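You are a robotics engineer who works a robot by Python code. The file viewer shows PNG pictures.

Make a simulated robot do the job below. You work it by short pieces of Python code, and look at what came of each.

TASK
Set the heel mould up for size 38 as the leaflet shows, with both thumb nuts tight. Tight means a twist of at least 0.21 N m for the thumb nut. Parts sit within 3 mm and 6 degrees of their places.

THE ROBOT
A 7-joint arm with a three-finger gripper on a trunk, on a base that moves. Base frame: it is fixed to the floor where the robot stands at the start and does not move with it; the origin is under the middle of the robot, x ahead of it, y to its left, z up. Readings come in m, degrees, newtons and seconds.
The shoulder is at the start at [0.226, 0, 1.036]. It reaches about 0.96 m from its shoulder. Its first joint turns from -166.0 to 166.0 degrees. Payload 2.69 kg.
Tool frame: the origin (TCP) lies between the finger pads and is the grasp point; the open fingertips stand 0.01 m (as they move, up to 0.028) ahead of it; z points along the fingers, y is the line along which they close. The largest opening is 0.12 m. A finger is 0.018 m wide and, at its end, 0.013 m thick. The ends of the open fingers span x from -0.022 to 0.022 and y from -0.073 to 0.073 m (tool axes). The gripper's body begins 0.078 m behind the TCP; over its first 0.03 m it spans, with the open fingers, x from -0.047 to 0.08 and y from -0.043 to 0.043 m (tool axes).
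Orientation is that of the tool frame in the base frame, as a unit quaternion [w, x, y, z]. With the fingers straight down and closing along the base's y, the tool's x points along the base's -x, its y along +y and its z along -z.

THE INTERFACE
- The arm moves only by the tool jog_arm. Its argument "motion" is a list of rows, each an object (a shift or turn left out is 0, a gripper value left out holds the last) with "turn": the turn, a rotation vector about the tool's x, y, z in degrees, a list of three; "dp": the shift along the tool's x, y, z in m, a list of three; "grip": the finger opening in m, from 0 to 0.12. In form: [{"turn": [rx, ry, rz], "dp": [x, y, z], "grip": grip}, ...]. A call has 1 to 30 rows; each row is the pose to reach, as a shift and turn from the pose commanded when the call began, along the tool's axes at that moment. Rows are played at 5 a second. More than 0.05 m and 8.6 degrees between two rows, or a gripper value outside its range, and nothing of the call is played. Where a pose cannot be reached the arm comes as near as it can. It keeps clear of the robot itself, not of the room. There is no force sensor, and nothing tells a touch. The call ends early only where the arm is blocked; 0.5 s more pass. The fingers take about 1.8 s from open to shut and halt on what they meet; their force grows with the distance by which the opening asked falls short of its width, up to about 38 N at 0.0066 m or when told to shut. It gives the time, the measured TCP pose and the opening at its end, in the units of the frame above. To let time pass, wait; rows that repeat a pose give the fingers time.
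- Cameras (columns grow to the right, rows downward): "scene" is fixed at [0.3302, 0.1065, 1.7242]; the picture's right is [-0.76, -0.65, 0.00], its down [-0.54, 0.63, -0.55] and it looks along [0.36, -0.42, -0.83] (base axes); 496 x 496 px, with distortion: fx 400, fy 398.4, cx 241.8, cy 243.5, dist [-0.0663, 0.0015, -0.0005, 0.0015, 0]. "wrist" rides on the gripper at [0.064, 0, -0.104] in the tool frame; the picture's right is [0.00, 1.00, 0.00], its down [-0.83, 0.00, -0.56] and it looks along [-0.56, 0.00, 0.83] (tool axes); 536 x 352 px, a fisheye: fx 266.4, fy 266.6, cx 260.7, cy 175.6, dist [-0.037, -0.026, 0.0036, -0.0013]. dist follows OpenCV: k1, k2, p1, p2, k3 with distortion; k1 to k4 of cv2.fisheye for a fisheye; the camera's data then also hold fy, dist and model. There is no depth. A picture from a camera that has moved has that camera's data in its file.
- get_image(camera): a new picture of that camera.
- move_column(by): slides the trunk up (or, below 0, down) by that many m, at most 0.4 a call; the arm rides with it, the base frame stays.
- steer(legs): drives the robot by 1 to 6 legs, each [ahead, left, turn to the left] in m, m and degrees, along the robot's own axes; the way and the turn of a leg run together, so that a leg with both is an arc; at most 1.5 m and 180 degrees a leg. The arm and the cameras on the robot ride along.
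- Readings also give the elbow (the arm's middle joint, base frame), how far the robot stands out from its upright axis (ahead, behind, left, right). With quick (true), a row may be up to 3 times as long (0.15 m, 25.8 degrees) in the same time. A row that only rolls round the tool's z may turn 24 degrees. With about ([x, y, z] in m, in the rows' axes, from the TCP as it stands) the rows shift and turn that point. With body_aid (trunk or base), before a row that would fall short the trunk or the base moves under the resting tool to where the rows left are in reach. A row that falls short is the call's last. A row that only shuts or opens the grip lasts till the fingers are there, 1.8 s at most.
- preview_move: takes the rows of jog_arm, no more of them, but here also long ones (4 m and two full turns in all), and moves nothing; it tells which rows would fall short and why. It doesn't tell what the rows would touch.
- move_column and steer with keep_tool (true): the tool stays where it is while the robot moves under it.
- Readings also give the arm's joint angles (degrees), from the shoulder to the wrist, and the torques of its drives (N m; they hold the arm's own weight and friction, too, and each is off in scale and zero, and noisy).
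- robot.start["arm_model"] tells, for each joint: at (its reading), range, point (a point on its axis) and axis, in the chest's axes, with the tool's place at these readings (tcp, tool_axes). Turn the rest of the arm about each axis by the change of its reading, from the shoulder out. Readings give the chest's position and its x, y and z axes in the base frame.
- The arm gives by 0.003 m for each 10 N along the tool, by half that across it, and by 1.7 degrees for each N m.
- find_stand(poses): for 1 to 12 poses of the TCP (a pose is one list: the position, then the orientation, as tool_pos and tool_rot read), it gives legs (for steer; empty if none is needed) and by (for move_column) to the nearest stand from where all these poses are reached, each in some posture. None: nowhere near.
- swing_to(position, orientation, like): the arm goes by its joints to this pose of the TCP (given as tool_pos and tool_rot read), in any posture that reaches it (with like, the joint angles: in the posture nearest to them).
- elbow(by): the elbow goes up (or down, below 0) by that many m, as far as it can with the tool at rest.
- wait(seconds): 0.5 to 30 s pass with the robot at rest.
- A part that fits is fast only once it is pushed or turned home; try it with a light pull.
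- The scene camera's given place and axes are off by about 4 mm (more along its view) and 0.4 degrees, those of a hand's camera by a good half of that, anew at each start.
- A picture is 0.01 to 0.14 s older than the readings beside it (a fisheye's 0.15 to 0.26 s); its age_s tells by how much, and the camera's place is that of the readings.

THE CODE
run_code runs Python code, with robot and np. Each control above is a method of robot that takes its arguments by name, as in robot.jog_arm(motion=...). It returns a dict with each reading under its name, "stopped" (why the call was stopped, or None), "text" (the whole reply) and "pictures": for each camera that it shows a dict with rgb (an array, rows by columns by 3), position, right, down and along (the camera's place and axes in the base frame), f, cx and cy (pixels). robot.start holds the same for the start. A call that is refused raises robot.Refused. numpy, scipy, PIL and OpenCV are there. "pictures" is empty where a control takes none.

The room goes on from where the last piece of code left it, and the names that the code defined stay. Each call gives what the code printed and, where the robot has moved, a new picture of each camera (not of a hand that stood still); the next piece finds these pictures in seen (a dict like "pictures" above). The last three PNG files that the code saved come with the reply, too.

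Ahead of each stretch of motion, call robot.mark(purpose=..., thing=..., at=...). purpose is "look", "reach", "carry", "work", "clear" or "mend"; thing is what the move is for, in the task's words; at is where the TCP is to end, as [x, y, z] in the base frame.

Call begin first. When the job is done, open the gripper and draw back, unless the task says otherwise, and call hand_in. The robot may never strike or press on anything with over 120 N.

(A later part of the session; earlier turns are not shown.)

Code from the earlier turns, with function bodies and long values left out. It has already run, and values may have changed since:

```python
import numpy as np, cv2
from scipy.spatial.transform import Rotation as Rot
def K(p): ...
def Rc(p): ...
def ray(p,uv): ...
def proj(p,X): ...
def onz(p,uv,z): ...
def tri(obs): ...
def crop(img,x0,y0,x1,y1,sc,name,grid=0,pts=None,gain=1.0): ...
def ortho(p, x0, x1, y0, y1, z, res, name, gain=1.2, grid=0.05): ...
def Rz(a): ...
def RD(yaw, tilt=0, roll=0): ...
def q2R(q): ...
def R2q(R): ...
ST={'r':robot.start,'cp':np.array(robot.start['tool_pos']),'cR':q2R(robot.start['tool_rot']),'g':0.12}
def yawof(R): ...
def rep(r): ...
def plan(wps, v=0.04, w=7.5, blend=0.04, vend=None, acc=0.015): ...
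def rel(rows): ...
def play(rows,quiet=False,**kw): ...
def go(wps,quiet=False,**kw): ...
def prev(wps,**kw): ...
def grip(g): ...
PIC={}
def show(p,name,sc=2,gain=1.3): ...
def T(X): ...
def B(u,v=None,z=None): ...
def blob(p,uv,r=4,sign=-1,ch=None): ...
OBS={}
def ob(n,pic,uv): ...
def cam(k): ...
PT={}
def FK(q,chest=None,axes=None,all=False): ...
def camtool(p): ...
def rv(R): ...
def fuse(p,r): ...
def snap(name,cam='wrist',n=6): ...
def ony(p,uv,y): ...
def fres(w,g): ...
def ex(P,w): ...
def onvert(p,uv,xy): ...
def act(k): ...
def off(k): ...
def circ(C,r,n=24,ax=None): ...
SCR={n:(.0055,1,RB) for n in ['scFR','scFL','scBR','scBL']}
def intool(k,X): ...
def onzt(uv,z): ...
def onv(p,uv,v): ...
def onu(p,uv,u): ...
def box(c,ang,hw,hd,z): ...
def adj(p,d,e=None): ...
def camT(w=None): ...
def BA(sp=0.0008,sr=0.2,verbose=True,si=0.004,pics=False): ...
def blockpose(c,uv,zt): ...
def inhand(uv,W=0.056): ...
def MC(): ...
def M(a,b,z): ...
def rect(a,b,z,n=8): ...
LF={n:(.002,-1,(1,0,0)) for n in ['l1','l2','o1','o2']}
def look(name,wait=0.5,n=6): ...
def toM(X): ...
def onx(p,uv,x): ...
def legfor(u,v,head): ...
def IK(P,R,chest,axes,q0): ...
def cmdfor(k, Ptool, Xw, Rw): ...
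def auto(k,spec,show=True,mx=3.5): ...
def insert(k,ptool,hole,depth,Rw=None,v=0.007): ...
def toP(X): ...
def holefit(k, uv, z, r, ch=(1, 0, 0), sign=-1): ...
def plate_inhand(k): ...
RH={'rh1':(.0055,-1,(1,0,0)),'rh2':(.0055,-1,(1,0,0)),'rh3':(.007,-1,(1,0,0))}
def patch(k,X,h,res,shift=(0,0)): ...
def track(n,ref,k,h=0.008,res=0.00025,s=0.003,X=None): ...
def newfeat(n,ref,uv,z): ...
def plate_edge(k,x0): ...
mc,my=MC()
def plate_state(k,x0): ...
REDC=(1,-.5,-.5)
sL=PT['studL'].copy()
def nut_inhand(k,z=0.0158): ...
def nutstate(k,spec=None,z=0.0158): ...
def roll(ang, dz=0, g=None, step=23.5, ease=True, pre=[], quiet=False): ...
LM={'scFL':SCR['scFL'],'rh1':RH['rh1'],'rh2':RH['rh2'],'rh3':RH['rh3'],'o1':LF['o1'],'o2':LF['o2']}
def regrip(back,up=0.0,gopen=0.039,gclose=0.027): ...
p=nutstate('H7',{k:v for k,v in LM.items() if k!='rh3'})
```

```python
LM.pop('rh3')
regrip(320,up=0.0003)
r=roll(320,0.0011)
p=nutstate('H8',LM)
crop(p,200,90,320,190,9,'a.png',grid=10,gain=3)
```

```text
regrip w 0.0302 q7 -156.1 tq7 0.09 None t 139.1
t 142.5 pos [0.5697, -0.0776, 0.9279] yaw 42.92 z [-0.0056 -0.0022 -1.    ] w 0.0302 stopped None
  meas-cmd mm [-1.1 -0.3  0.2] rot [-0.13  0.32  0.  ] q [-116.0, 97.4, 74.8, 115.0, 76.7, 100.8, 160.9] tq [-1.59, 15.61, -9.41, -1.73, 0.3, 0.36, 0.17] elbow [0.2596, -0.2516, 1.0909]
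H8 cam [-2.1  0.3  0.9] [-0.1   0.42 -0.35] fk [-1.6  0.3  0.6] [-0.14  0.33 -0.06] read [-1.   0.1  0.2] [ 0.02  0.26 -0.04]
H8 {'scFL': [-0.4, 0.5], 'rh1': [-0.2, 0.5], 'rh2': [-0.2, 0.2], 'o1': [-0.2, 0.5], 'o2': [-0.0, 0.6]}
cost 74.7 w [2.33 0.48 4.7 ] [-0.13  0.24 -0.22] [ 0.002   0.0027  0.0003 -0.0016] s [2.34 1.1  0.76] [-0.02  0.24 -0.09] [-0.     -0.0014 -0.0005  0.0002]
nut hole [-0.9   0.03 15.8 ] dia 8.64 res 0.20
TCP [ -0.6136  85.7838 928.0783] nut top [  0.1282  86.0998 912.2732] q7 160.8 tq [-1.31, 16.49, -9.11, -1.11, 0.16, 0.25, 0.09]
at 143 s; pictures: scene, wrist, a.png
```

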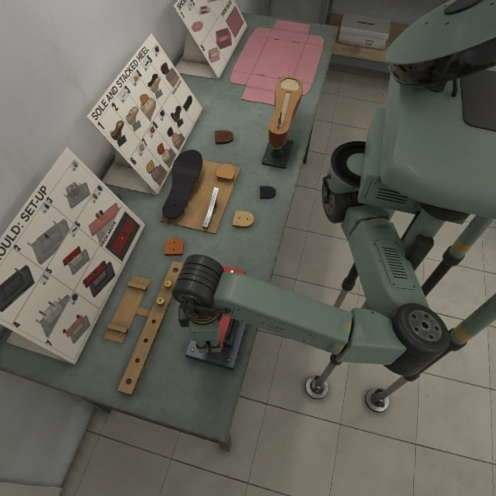

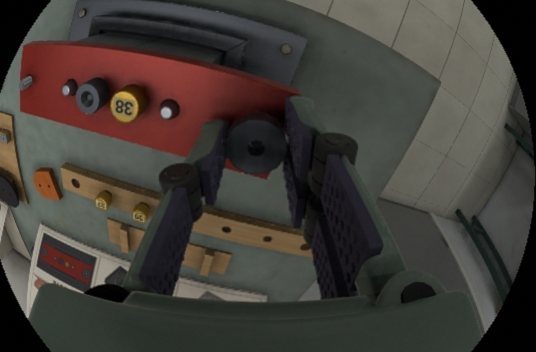

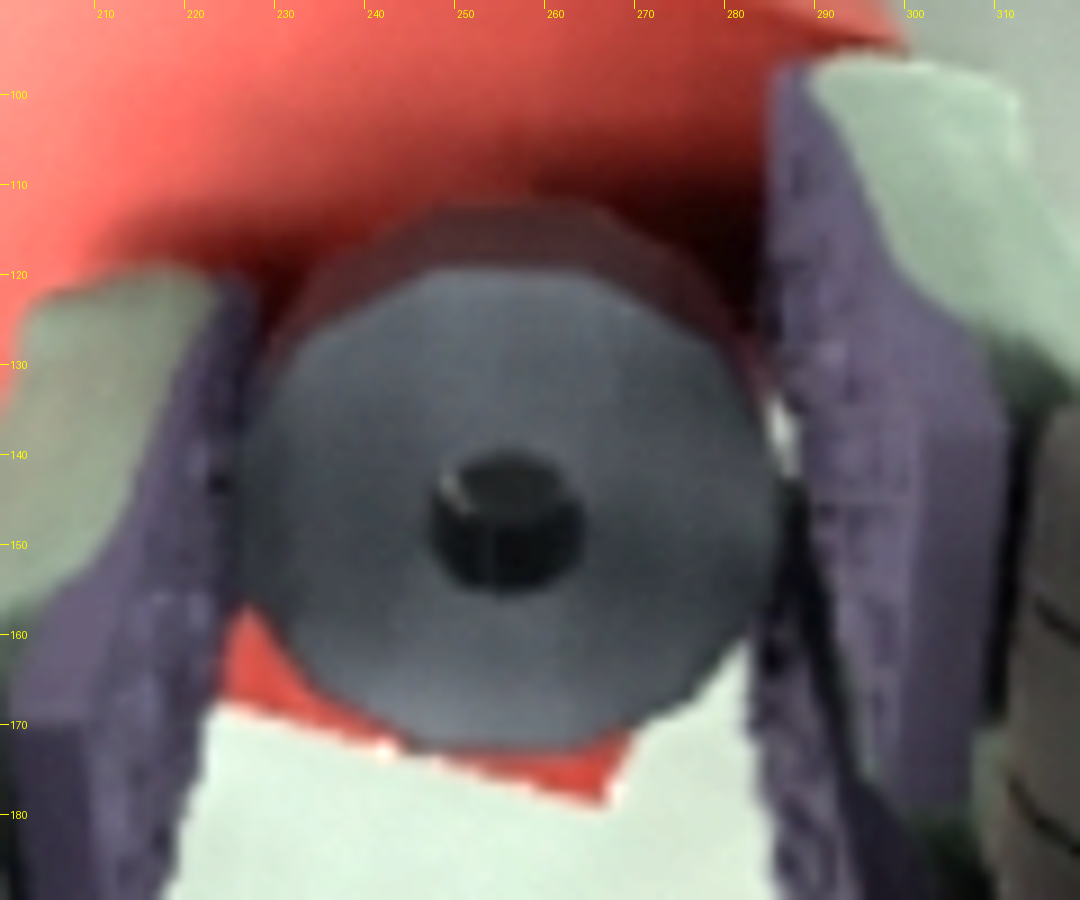

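```python
regrip(320,up=0.0)
def runin(total,chunk=70,lim=0.28,pitch=0.00125):
    done=0
    while done<total:
        a=min(chunk,total-done);r=roll(a,pitch*a/360,ease=False,quiet=True);done+=a
        e=np.degrees(Rot.from_matrix(ST['cR'].T@q2R(r['tool_rot'])).as_rotvec())
        print(done,'q7',r['joint angles'][6],'tq7',r['joint torques'][6],'w',r['width'],'err',e.round(2),'dz',round((r['tool_pos'][2]-ST['cp'][2])*1000,1),'t',r['time'],r['stopped'])
        if r['joint torques'][6]>lim or r['stopped']: break
    return done
d=runin(320,chunk=80)
p=nutstate('H9',{**LM,'scFR':SCR['scFR']} if d==320 else {'scFL':SCR['scFL'],'scBL':SCR['scBL']})
crop(p,200,90,320,190,9,'a.png',grid=10,gain=3)
```

```text
regrip w 0.0301 q7 -155.4 tq7 0.12 None t 148.0
80 q7 -78.2 tq7 0.15 w 0.0301 err [ 0.14  0.18 -0.31] dz -0.4 t 149.2 None
160 q7 1.5 tq7 0.18 w 0.0301 err [ 0.27 -0.18 -0.14] dz -0.1 t 150.6 None
240 q7 81.4 tq7 0.18 w 0.0301 err [-0.1   0.05 -0.1 ] dz -0.3 t 151.9 None
320 q7 160.8 tq7 0.22 w 0.0301 err [0.02 0.26 0.22] dz -0.1 t 153.2 None
H9 cam [-0.  -1.2  0.6] [ 0.08  0.13 -0.03] fk [-0.9 -0.4 -1.4] [0.08 0.08 0.21] read [-1.4  0.1 -0.1] [0.02 0.26 0.22]
H9 {'scFL': [-1.1, 0.5], 'rh1': [-0.7, 0.1], 'rh2': [-0.7, 0.1], 'o1': [-0.5, 0.4], 'o2': [-0.4, 0.3], 'scFR': [-0.9, 0.9]}
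cost 76.3 w [2.33 0.48 4.64] [-0.14  0.24 -0.21] [ 0.0022  0.0026  0.0005 -0.0017] s [2.24 1.13 0.84] [-0.02  0.25 -0.09] [ 0.     -0.0015 -0.0004  0.0002]
nut hole [-0.65  0.25 15.8 ] dia 8.76 res 0.09
TCP [ -0.2058  85.6053 926.2964] nut top [  0.3019  86.0363 910.4953] q7 160.8 tq [-3.19, 16.64, -8.99, -2.07, 0.98, 0.73, 0.15]
at 154 s; pictures: scene, wrist, a.png
```

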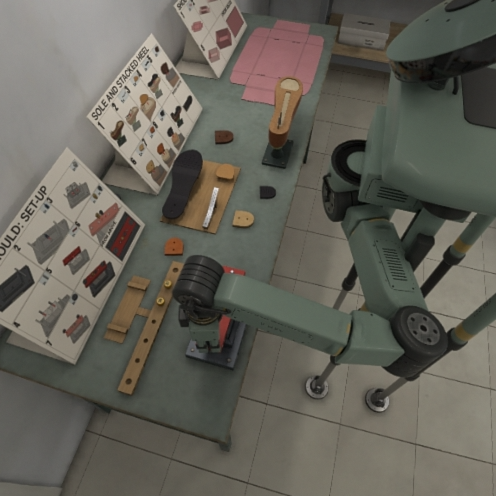

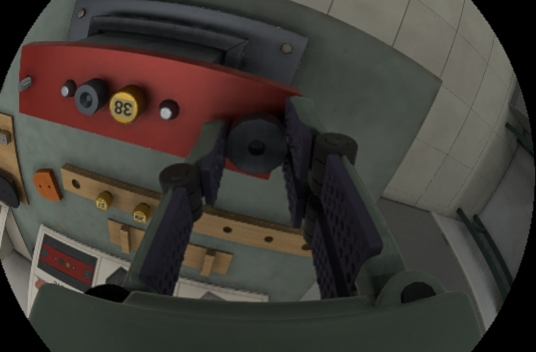

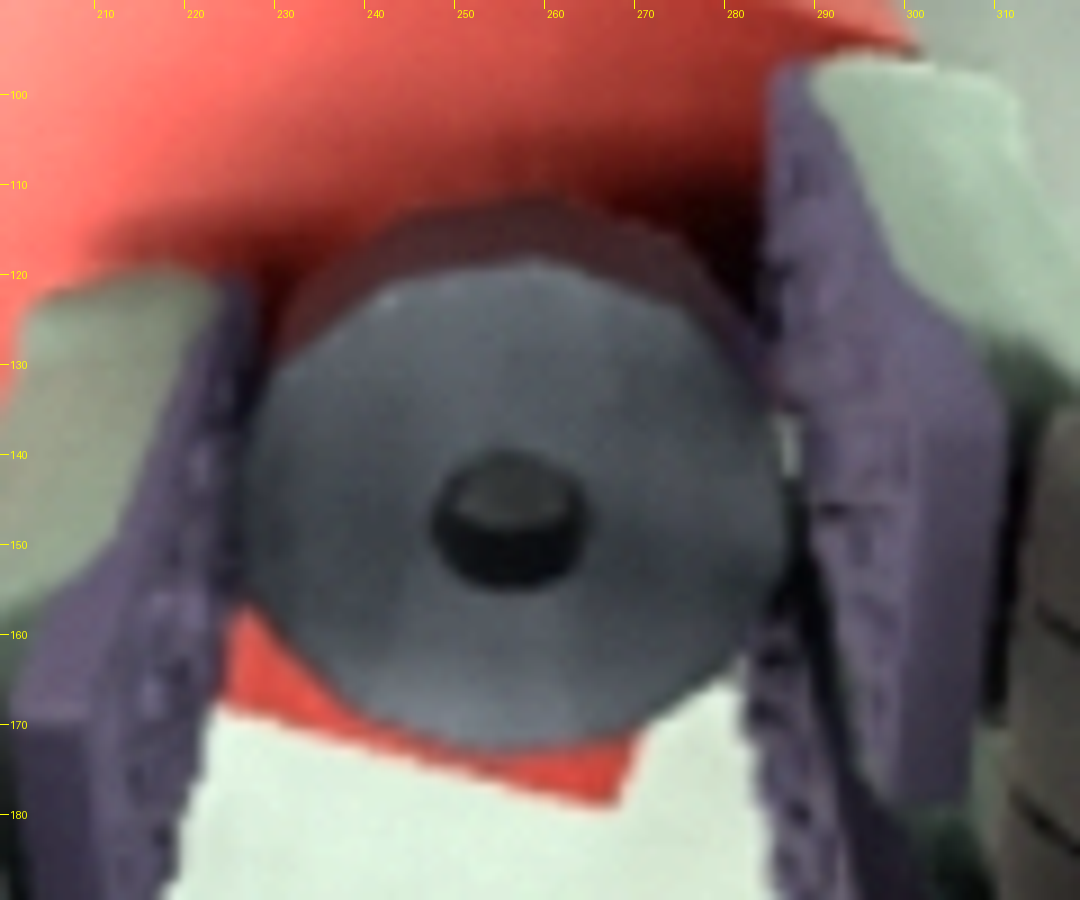

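```python
def edgez(k,ts=np.linspace(-0.09,0.05,15),side=-1):
    c=cam(k);g=PIC[k]['rgb'].astype(np.float32)@np.array(REDC,np.float32);out=[]
    for b in ts:
        aa=np.linspace(side*0.024,side*0.034,60);u=proj(c,[M(a,b,0.8941) for a in aa]).astype(np.float32)
        v=cv2.remap(g,u[None,:,0],u[None,:,1],cv2.INTER_CUBIC)[0];d=np.clip(-np.gradient(v),0,None);m=d*(d>.6*d.max());out.append((m*aa).sum()/m.sum()*1000)
    return np.array(out).round(2)
for k in ['H6','H7','H8','H9']: print(k,edgez(k,np.linspace(-0.09,0.03,9),1))
for k in ['H6','H9']:
    crop(PIC[k],10,30,110,130,8,k+'.png',grid=10,gain=2,pts=proj(cam(k),[M(.028,-.102,.8941),M(-.028,-.102,.8941),PT['studR']]))
```

```text
H6 [27.73 27.66 27.8  27.62 27.66 27.72 27.81 27.58 27.57]
H7 [27.73 27.81 27.72 27.73 27.72 27.88 27.85 27.66 27.65]
H8 [27.82 27.82 27.72 27.89 27.8  27.87 27.87 27.73 27.74]
H9 [27.73 27.74 27.67 27.74 27.73 27.78 27.72 27.59 27.66]
at 154 s; pictures: H6.png, H9.png
```

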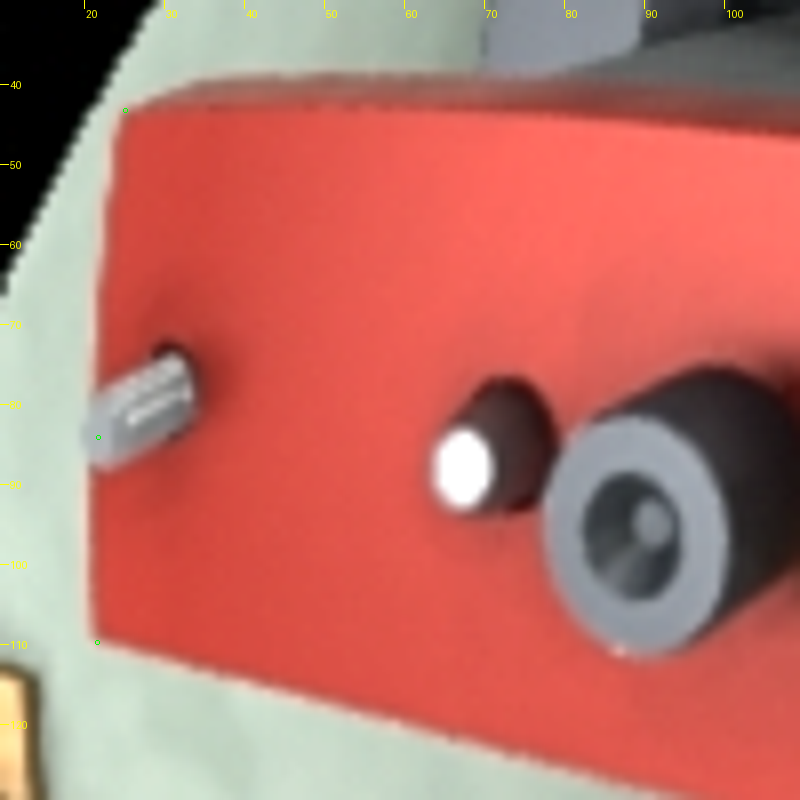

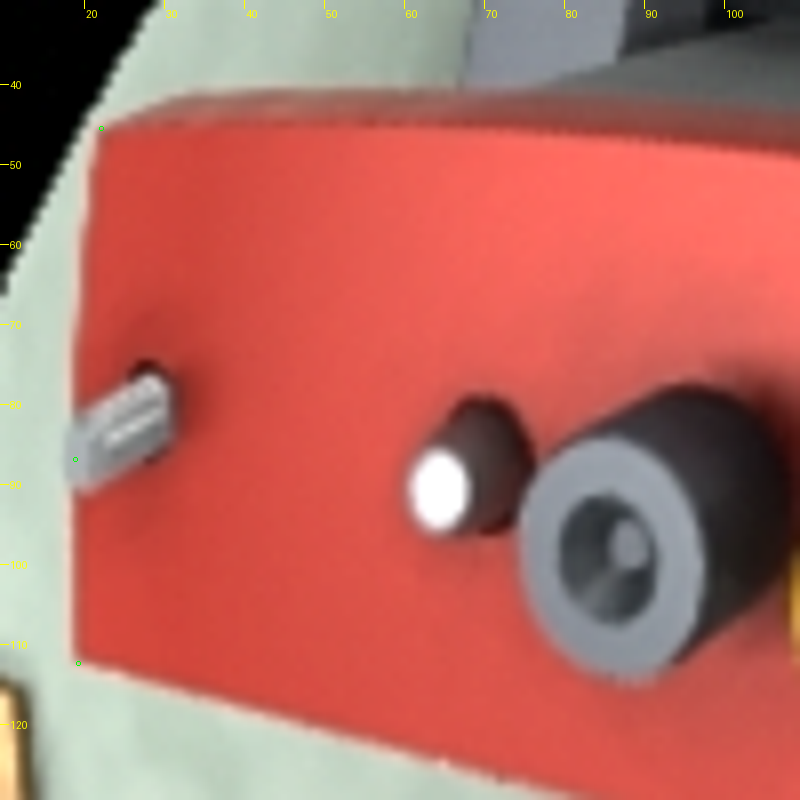

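```python
regrip(240,up=0.0005)
d=runin(240,chunk=47)
p=nutstate('H10',{'scFL':SCR['scFL']})
crop(p,200,90,320,190,9,'a.png',grid=10,gain=3)
```

```text
regrip w 0.0301 q7 -75.7 tq7 0.14 None t 158.5
47 q7 -30.5 tq7 0.08 w 0.0301 err [ 0.31 -0.09 -0.02] dz -0.6 t 159.5 None
94 q7 15.4 tq7 0.1 w 0.0301 err [ 0.03 -0.34  0.21] dz -0.7 t 160.4 None
141 q7 62.3 tq7 0.17 w 0.0301 err [-0.11 -0.32 -0.15] dz 0.5 t 161.3 None
188 q7 108.9 tq7 0.21 w 0.0301 err [-0.23 -0.25 -0.18] dz 0.5 t 162.2 None
235 q7 156.1 tq7 0.16 w 0.0301 err [-0.15  0.06  0.18] dz 0.3 t 163.1 None
240 q7 160.7 tq7 0.25 w 0.0301 err [-0.15  0.06 -0.14] dz 0.3 t 163.6 None
H10 cam [-1.5 -0.1 -0.8] [-0.14  0.16 -0.3 ] fk [-0.9  0.4 -1.5] [-0.11  0.1   0.01] read [-0.7  0.8  0.3] [-0.19  0.17 -0.04]
H10 {'scFL': [0.4, 0.2]}
cost 76.3 w [2.33 0.48 4.63] [-0.14  0.23 -0.21] [ 0.0022  0.0026  0.0005 -0.0017] s [2.23 1.13 0.81] [-0.02  0.25 -0.09] [ 0.     -0.0015 -0.0004  0.0002]
nut hole [-0.22  0.43 15.8 ] dia 8.83 res 0.30
TCP [  0.1769  85.7431 925.7101] nut top [  0.2066  86.2377 909.9106] q7 160.8 tq [-2.36, 15.9, -8.57, -2.28, 0.68, 0.7, 0.14]
at 164 s; pictures: scene, wrist, a.png
```

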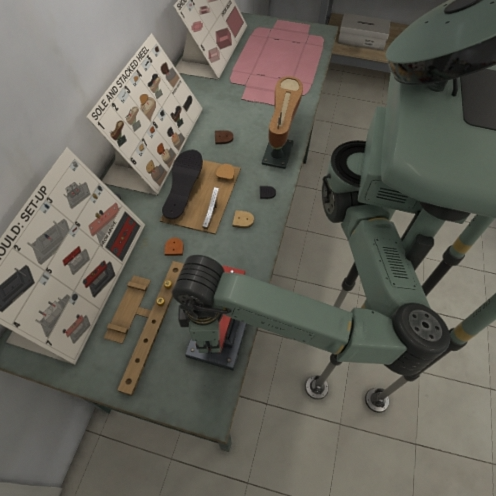

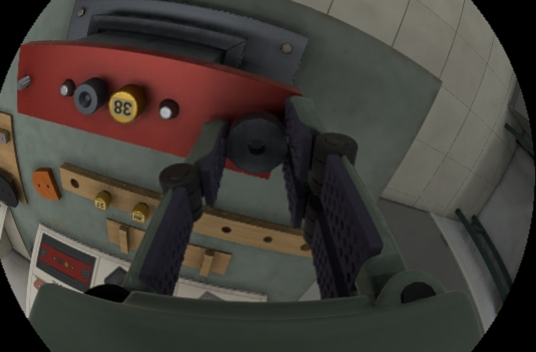

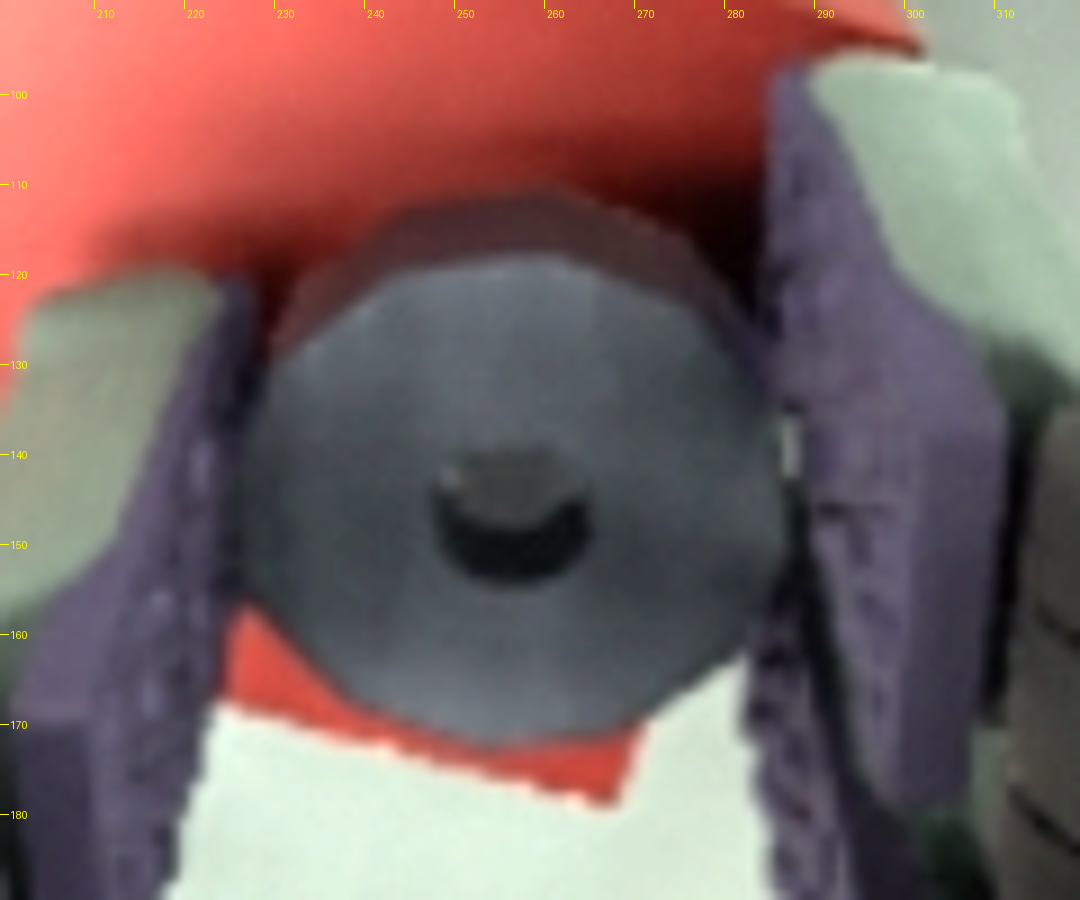

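```python
auto('H10',{**LM,'scFR':SCR['scFR']},mx=2.5);BA(sp=0.0007,sr=0.12,verbose=False)
for k in ['H6','H9','H10']: print(k,edgez(k,np.linspace(-0.09,0.03,9),1),toM(act(k)[0])*1000)
k='H10';crop(PIC[k],10,30,110,130,8,k+'.png',grid=10,gain=2,pts=proj(cam(k),[M(.028,-.102,.8941),M(-.028,-.102,.8941),PT['studR']]))
s=snap('S8','scene',n=8);crop(s,185,255,260,370,9,'c.png',grid=10,gain=1.5)
```

```text
H10 {'scFL': [0.0, 0.0], 'rh1': [-0.2, -0.2], 'rh2': [-0.1, -0.1], 'o1': [-0.2, -0.3], 'o2': [-0.1, -0.0], 'scFR': [0.0, -0.1]}
cost 76.8 w [2.33 0.48 4.62] [-0.15  0.24 -0.21] [ 0.0023  0.0026  0.0006 -0.0017] s [2.21 1.14 0.8 ] [-0.02  0.25 -0.09] [ 0.0001 -0.0015 -0.0004  0.0002]
H6 [27.66 27.61 27.66 27.74 27.6  27.72 27.8  27.58 27.57] [  0.0118  85.6346 929.6094]
H9 [27.8  27.74 27.71 27.74 27.6  27.78 27.72 27.58 27.66] [ -0.2023  85.6149 926.2957]
H10 [28.68 28.66 28.62 28.42 28.24 28.31 28.2  27.89 27.81] [  0.1657  85.7529 925.7964]
at 164 s; pictures: H10.png, c.png
```

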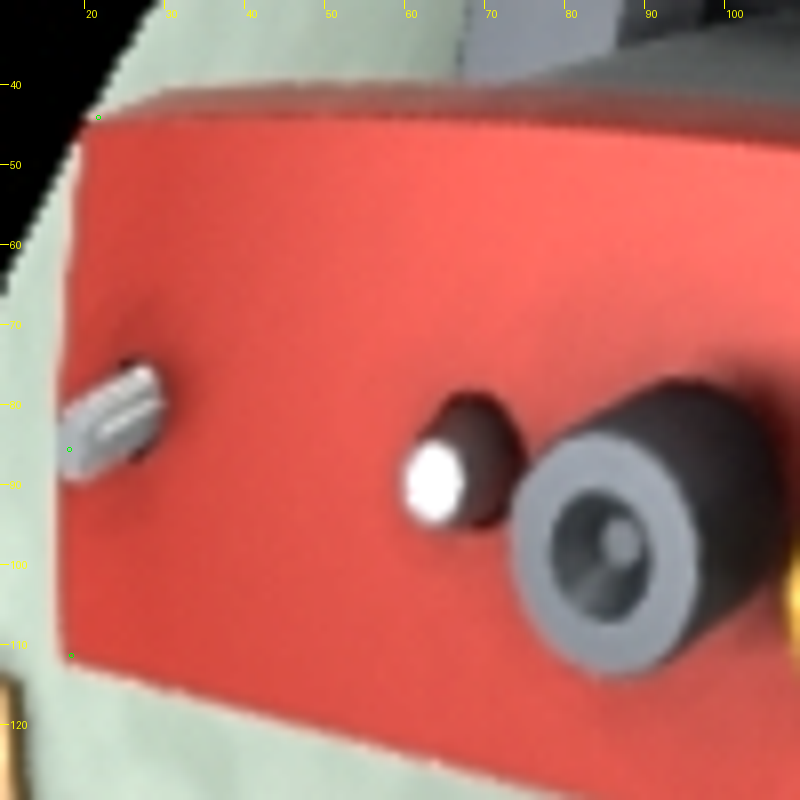

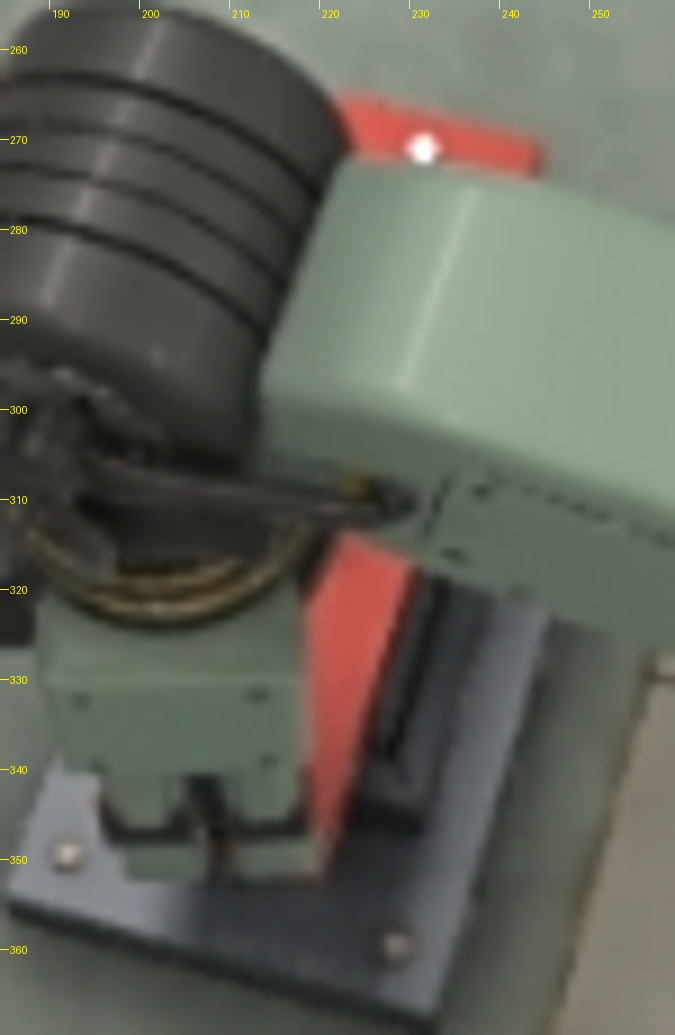

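```python
robot.mark(purpose='mend',thing='thumb nut',at=(sL+[0,0,0.02]).tolist())
r=roll(-90,-0.0003)
p=look('H11');H11=p
crop(p,0,0,536,352,2.4,'a.png',grid=20,gain=1.5,pts=proj(cam('H11'),[PT[n] for n in ['L37','L39','rh1','rh2','rh3','scBL','scBR','scFL','scFR']]))
def outline(k):
    P,R=act(k);pts=[]
    for z in np.arange(-0.08,-0.29,-0.025):
        for y in(-0.043,0.043): pts.append(P+R@[0,y,z])
    return np.array(pts)
crop(PIC['S7'],115,160,215,280,8,'b.png',grid=10,gain=1.8,pts=proj(cam('S7'),outline('F1')))
crop(PIC['S6'],170,200,270,340,7,'c.png',grid=10,gain=1.8,pts=proj(cam('S6'),outline('E4')))
```

```text
t 165.4 pos [0.5698, -0.0764, 0.9268] yaw 132.56 z [-0.0029  0.0034 -1.    ] w 0.0301 stopped None
  meas-cmd mm [-1.   0.9  0.2] rot [ 0.01 -0.26  0.36] q [-118.0, 105.9, 80.6, 115.4, 71.9, 91.5, 73.5] tq [-3.0, 15.09, -8.21, -1.32, -0.36, 1.03, 0.05] elbow [0.26, -0.2669, 1.1428]
H11 cam [-2.   0.8 -0.4] [-0.01 -0.2   0.07] fk [-1.3  0.6  0.2] [-0.04 -0.28  0.37] read [-0.5  1.2  0.2] [-0.03 -0.36  0.32]
at 166 s; pictures: scene, wrist, a.png, b.png, c.png
```

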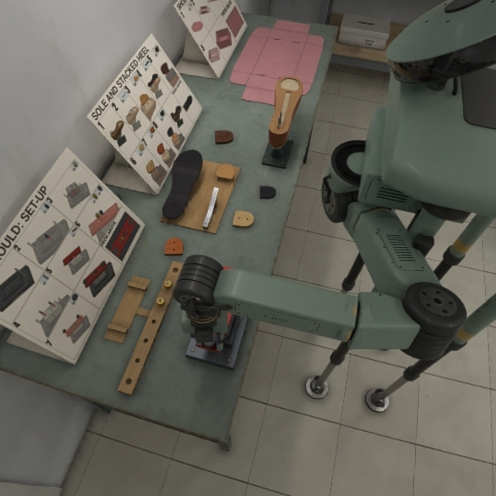

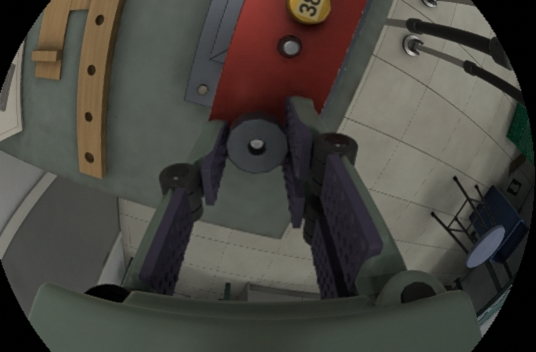

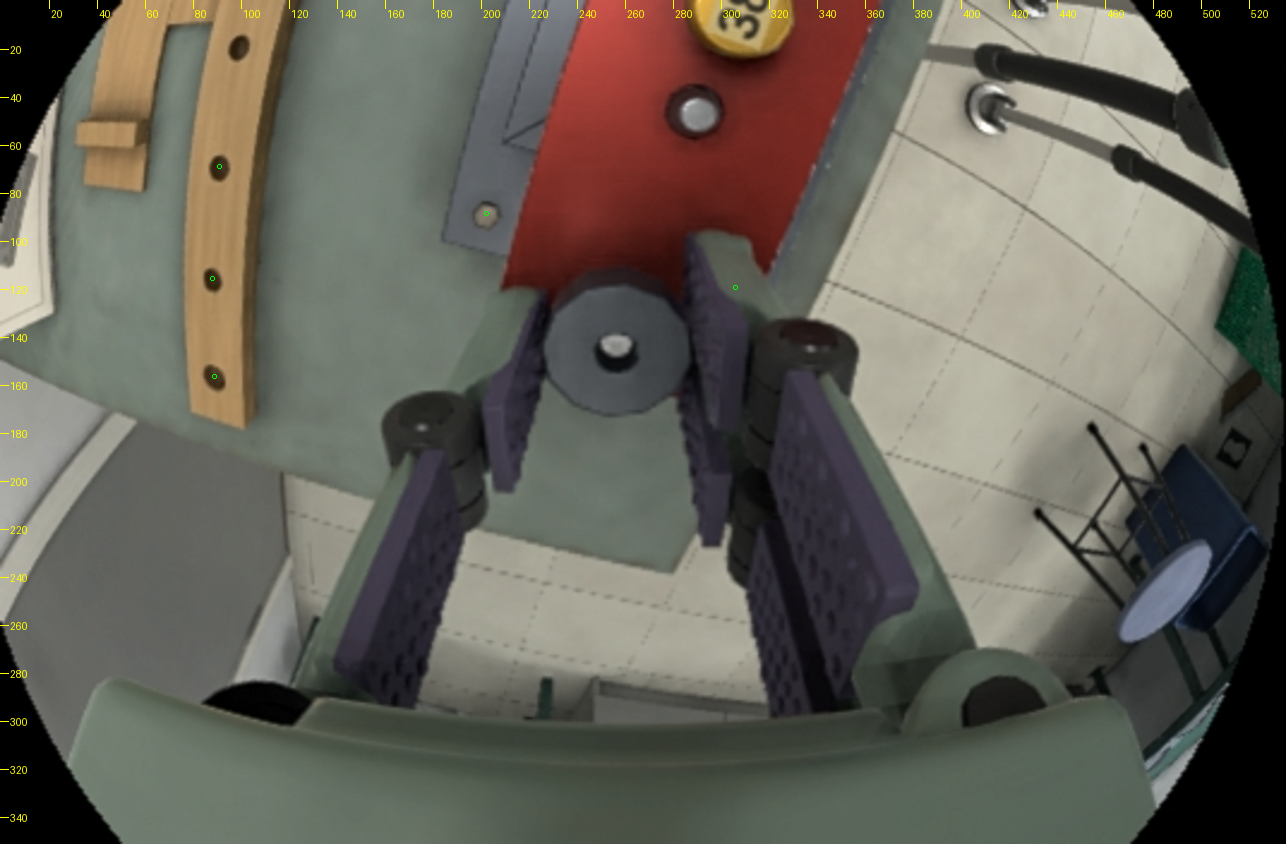

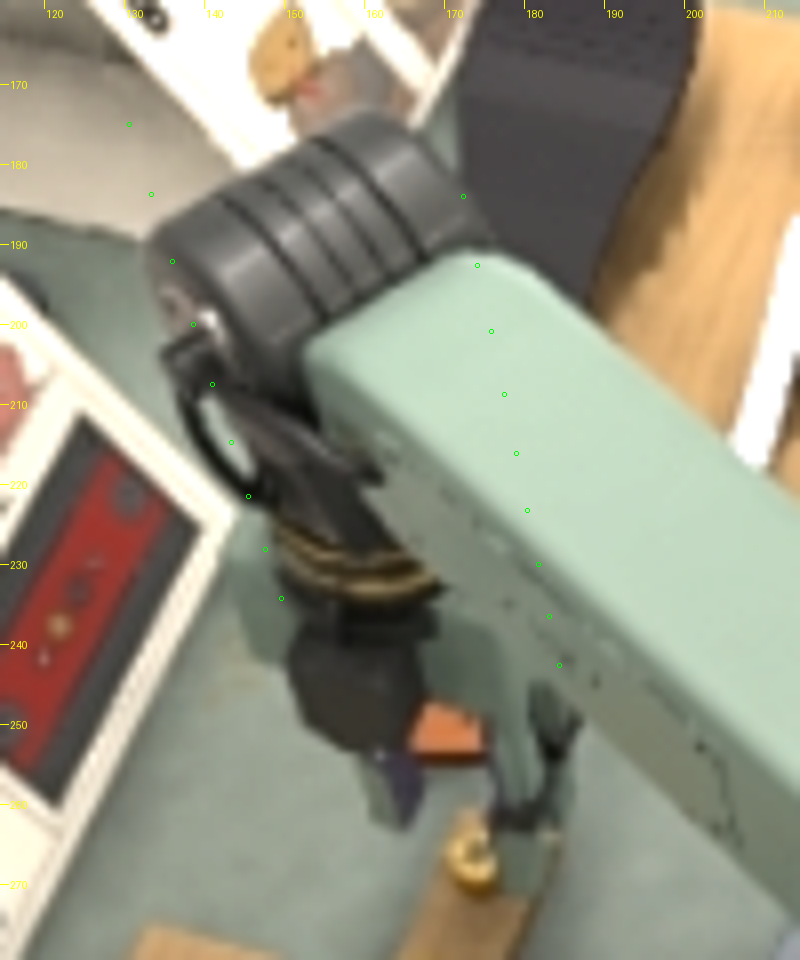

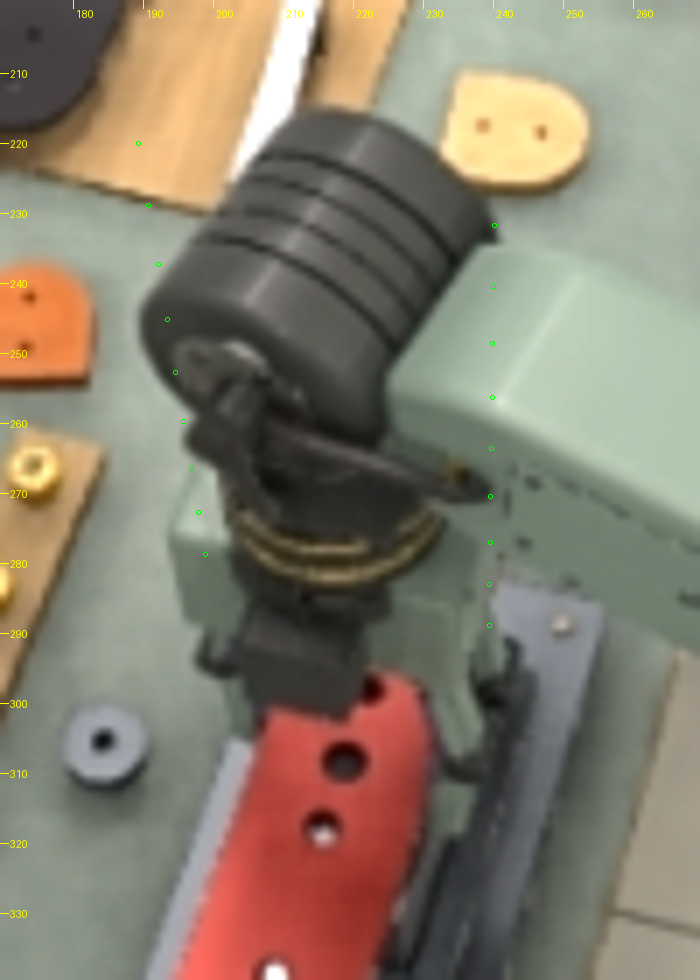

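```python
cS=cam('S0');print(T(onz(cS,[(156.5,194.3),(105,183)],0.799)))
n2=np.r_[PT['nut2'][:2],0.8147];print(T(n2),T(onz(cam('C1'),OBS['nut2']['C1'],0.8147)))
Rt=RD(my,15)
print(T(Rt[:,2]))
tipc=np.r_[n2[:2],0.8068];gp=tipc-Rt@[0,0,0.028]+B(0,0.002,0)-Rt[:,0]*0;print(T(gp))
o_=B(-0.001,0.001,0)
wp=[(np.r_[ST['cp'][:2],0.965],ST['cR'],0.04),(B(0.66,-0.62,0.96),RD(my+15,10),0.04),(B(0.77,T(gp)[1],0.90)-o_,Rt,0.04,0.03)]
prev(wp+[(gp+B(-0.01,0,0.03),Rt,0.04),(gp,Rt,0.04)],blend=0.04,w=8.3)
robot.mark(purpose='clear',thing='thumb nut',at=(ST['cp']+[0,0,0.04]).tolist())
play([(ST['cp'],ST['cR'],0.04),(ST['cp']+[0,0,0.001],ST['cR'],0.04)],quiet=True)
robot.mark(purpose='reach',thing='thumb nut',at=gp.tolist())
r=go(wp,blend=0.03,w=8.3)
p=look('J1');J1=p;s=snap('S9','scene',n=8)
crop(p,0,0,536,352,2.4,'a.png',grid=20,gain=1.5,pts=proj(cam('J1'),[PT[n] for n in ['nut2','lf1','lf2','so1']]))
crop(s,60,100,260,380,4,'b.png',grid=20,gain=1.4)
```

```text
[[ 0.7835 -0.7478  0.799 ]
 [ 0.9566 -0.7509  0.799 ]]
[ 0.8922 -0.695   0.8147] [ 0.8933 -0.6948  0.8147]
[ 0.2588 -0.0044 -0.9659]
[ 0.8849 -0.6929  0.8338]
23 rows
every row is in reach
t 171.1 pos [0.9947, -0.286, 0.8974] yaw 25.17 z [ 0.2294  0.1101 -0.9671] w 0.0401 stopped None
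  meas-cmd mm [-2.   1.5 -2.6] rot [-0.18  0.26 -0.21] q [-55.2, 103.6, 86.6, 109.6, 88.3, 80.2, 124.0] tq [-1.53, 16.95, -9.91, -1.97, 0.56, -0.06, 0.05] elbow [0.6099, -0.1612, 1.1253]
J1 cam [-0.5  1.9 -2.5] [-0.04  0.28 -0.33] fk [-0.3  2.3 -1.2] [-0.01  0.22 -0.22] read [-0.1  2.5 -2.9] [-0.05  0.17 -0.23]
at 172 s; pictures: scene, wrist, a.png, b.png
```

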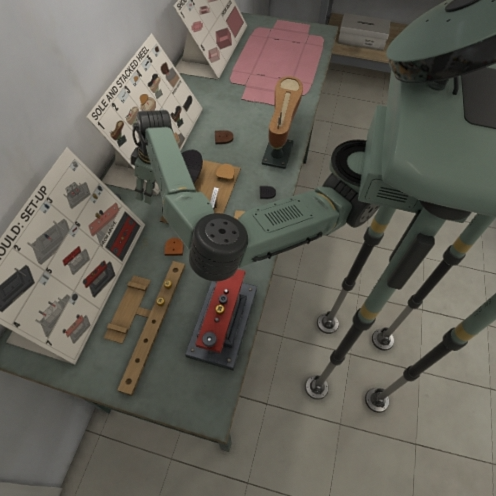

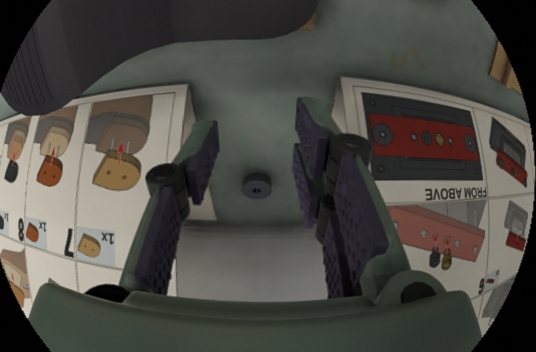

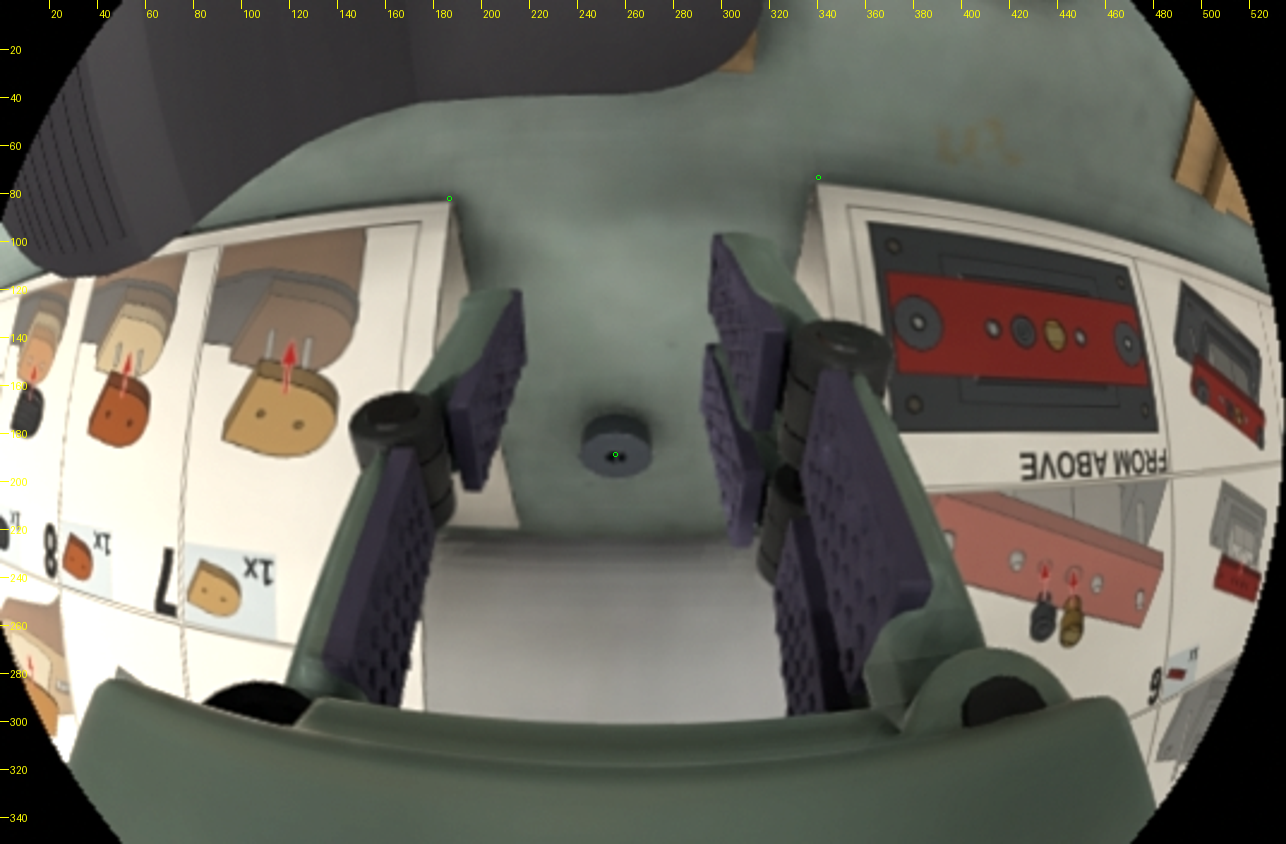

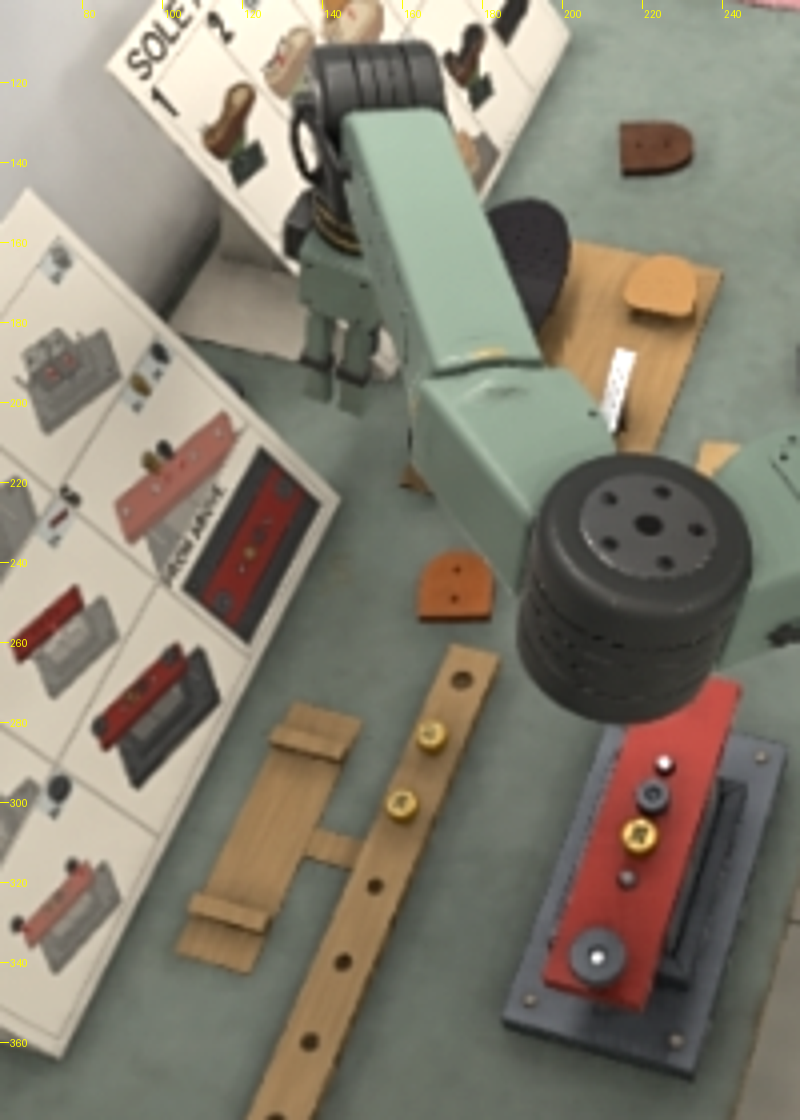

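```python
ob('nut2','J1',blob(J1,(256,189.8),5.5));ob('lf1','J1',(340.2,75.7));ob('lf2','J1',(187.8,83.4))
BA(sp=0.0007,sr=0.12,verbose=['nut2','lf1','lf2'],pics=['J1'])
c=cam('J1')
def onleaf(uv,u0):
    d=T(ray(c,uv));o=T(c['position']);t=(u0+0.53*(o[2]-0.805)-o[0])/(d[0]-0.53*d[2]);return o+d*t
print(onleaf((177,294),0.777),onleaf((175.5,260),0.777),T(onz(c,(215.8,219),0.799)),T(onz(c,(260,224),0.798)))
n2=onz(c,OBS['nut2']['J1'],0.8147);print(T(n2))
Pn=Rt.T@np.array([0,0,0.8147-0.8068])+[0,-0.0015,0.028];print(Pn)
w=cmdfor('J1',Pn,n2,Rt)
r=go([(w[0]+B(-0.012,0,0.03),w[1],0.04,0.03),(w[0]+B(-0.001,0,0.004),w[1],0.04,0.012)],blend=0.02)
p=look('J2');J2=p
crop(p,0,0,536,352,2.4,'a.png',grid=20,gain=1.8)
crop(p,200,90,320,190,9,'b.png',grid=10,gain=3,pts=proj(cam('J2'),np.r_[circ(n2,.015),circ(n2,.0043)]))
```

```text
cost 78.0 w [2.31 0.51 4.5 ] [-0.13  0.24 -0.22] [ 0.0021  0.0025  0.0003 -0.0017] s [2.51 1.12 0.67] [-0.01  0.23 -0.09] [-0.0001 -0.0014 -0.0005  0.0002]
sd [0.0001 0.0003 0.0006 0.0014 0.0017 0.0007 0.0014 0.0013 0.0012 0.0009 0.0019 0.002  0.0035 0.0029 0.003  0.0012 0.0032 0.0035 0.0035 0.0039] g [ 8.7937 12.9322  9.875  28.3256 46.5088  0.4168  0.3399  1.7579]
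J1 [-0.48 -0.03 -0.36] [-0.01  0.04  0.01]
nut2 [ 0.8925 -0.6951  0.8164] {'B1': [0.1, 0.0], 'C1': [-0.0, 0.0], 'J1': [0.0, -0.0]}
lf1 [ 0.7727 -0.6305  0.804 ] {'C1': [0.0, 0.4], 'S0': [0.2, 0.3], 'B1': [-0.0, 0.2], 'A1': [0.5, 0.4], 'J1': [0.1, -0.3]}
lf2 [ 0.7791 -0.7446  0.8045] {'C1': [0.0, -0.2], 'S0': [-0.3, 0.3], 'J1': [-0.2, 0.0]}
[ 0.8469 -0.7428  0.9368] [ 0.8363 -0.7433  0.9169] [ 0.9748 -0.7491  0.799 ] [ 0.9881 -0.6923  0.798 ]
[ 0.8947 -0.6952  0.8147]
[-0.002  -0.0015  0.0204]
t 173.4 pos [1.0994, -0.2375, 0.8371] yaw 25.06 z [ 0.2334  0.1107 -0.9661] w 0.0401 stopped None
  meas-cmd mm [-2.6  0.9 -3.4] rot [-0.15  0.29 -0.37] q [-41.4, 97.3, 94.2, 84.4, 92.7, 75.8, 135.9] tq [-1.76, 21.57, -9.93, -0.29, 0.46, -0.12, 0.13] elbow [0.6881, -0.189, 1.083]
J2 cam [-1.9  0.8 -2.3] [-0.1   0.43 -0.6 ] fk [-0.6  2.  -2.3] [-0.16  0.4  -0.32] read [-2.1  2.2 -3.3] [-0.15  0.29 -0.37]
at 174 s; pictures: scene, wrist, a.png, b.png
```

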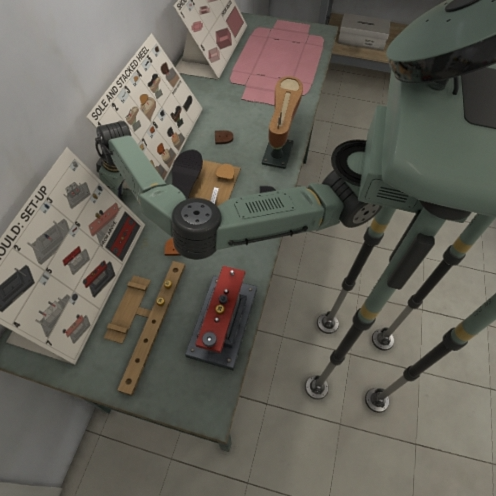

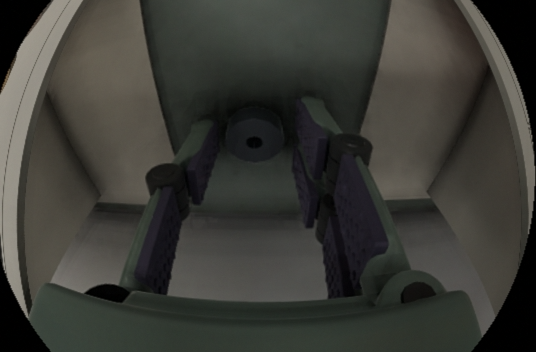

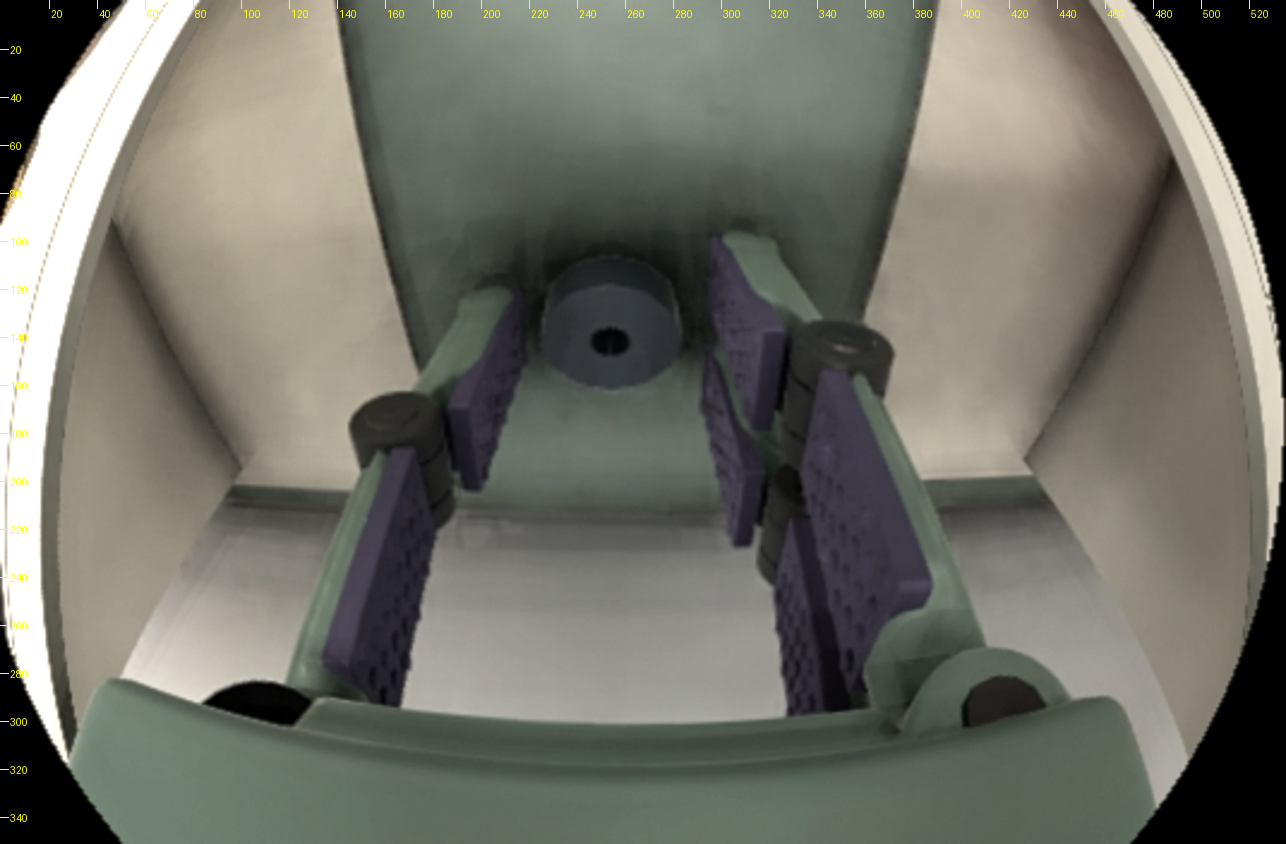

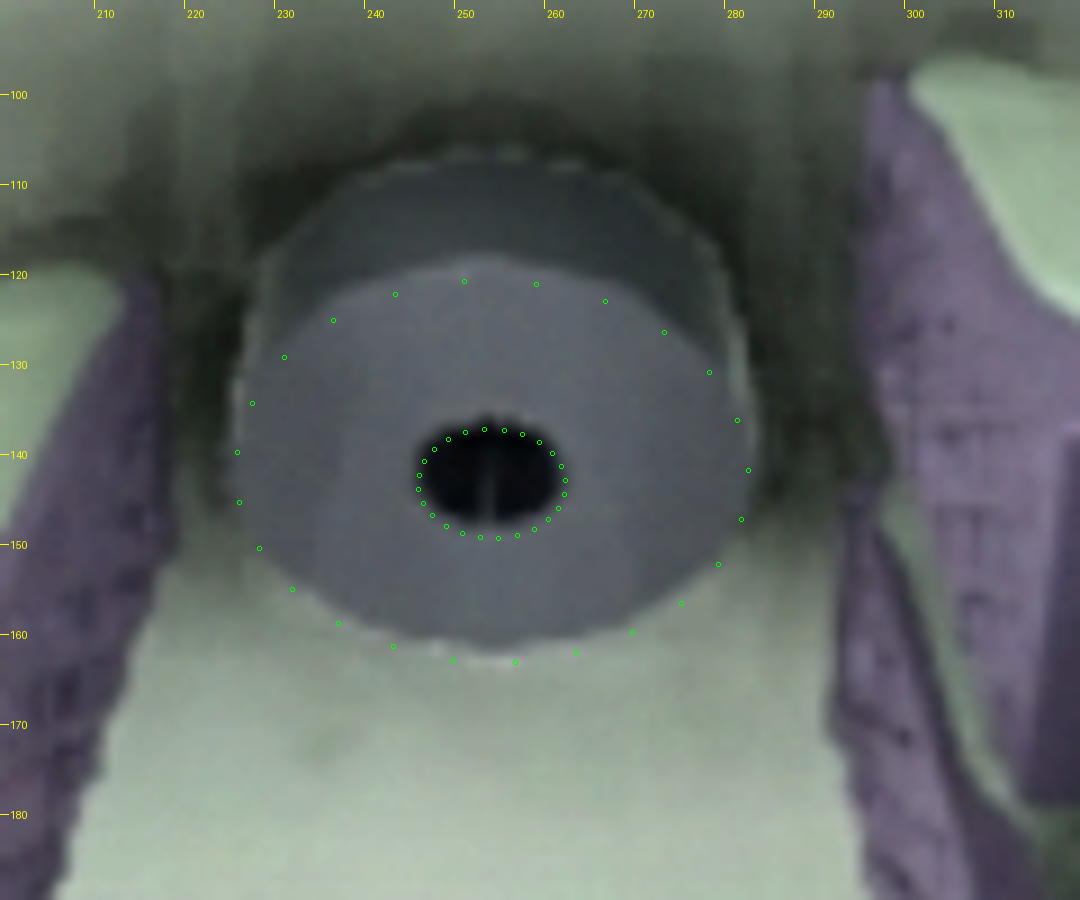

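```python
print(T(ST['cp']) if isinstance(ST,dict) else T(ST.cp))
print(ST if isinstance(ST,dict) and False else '')
```

```text
[ 0.8872 -0.6959  0.8405]
at 174 s; pictures: none, as the robot has not moved
```

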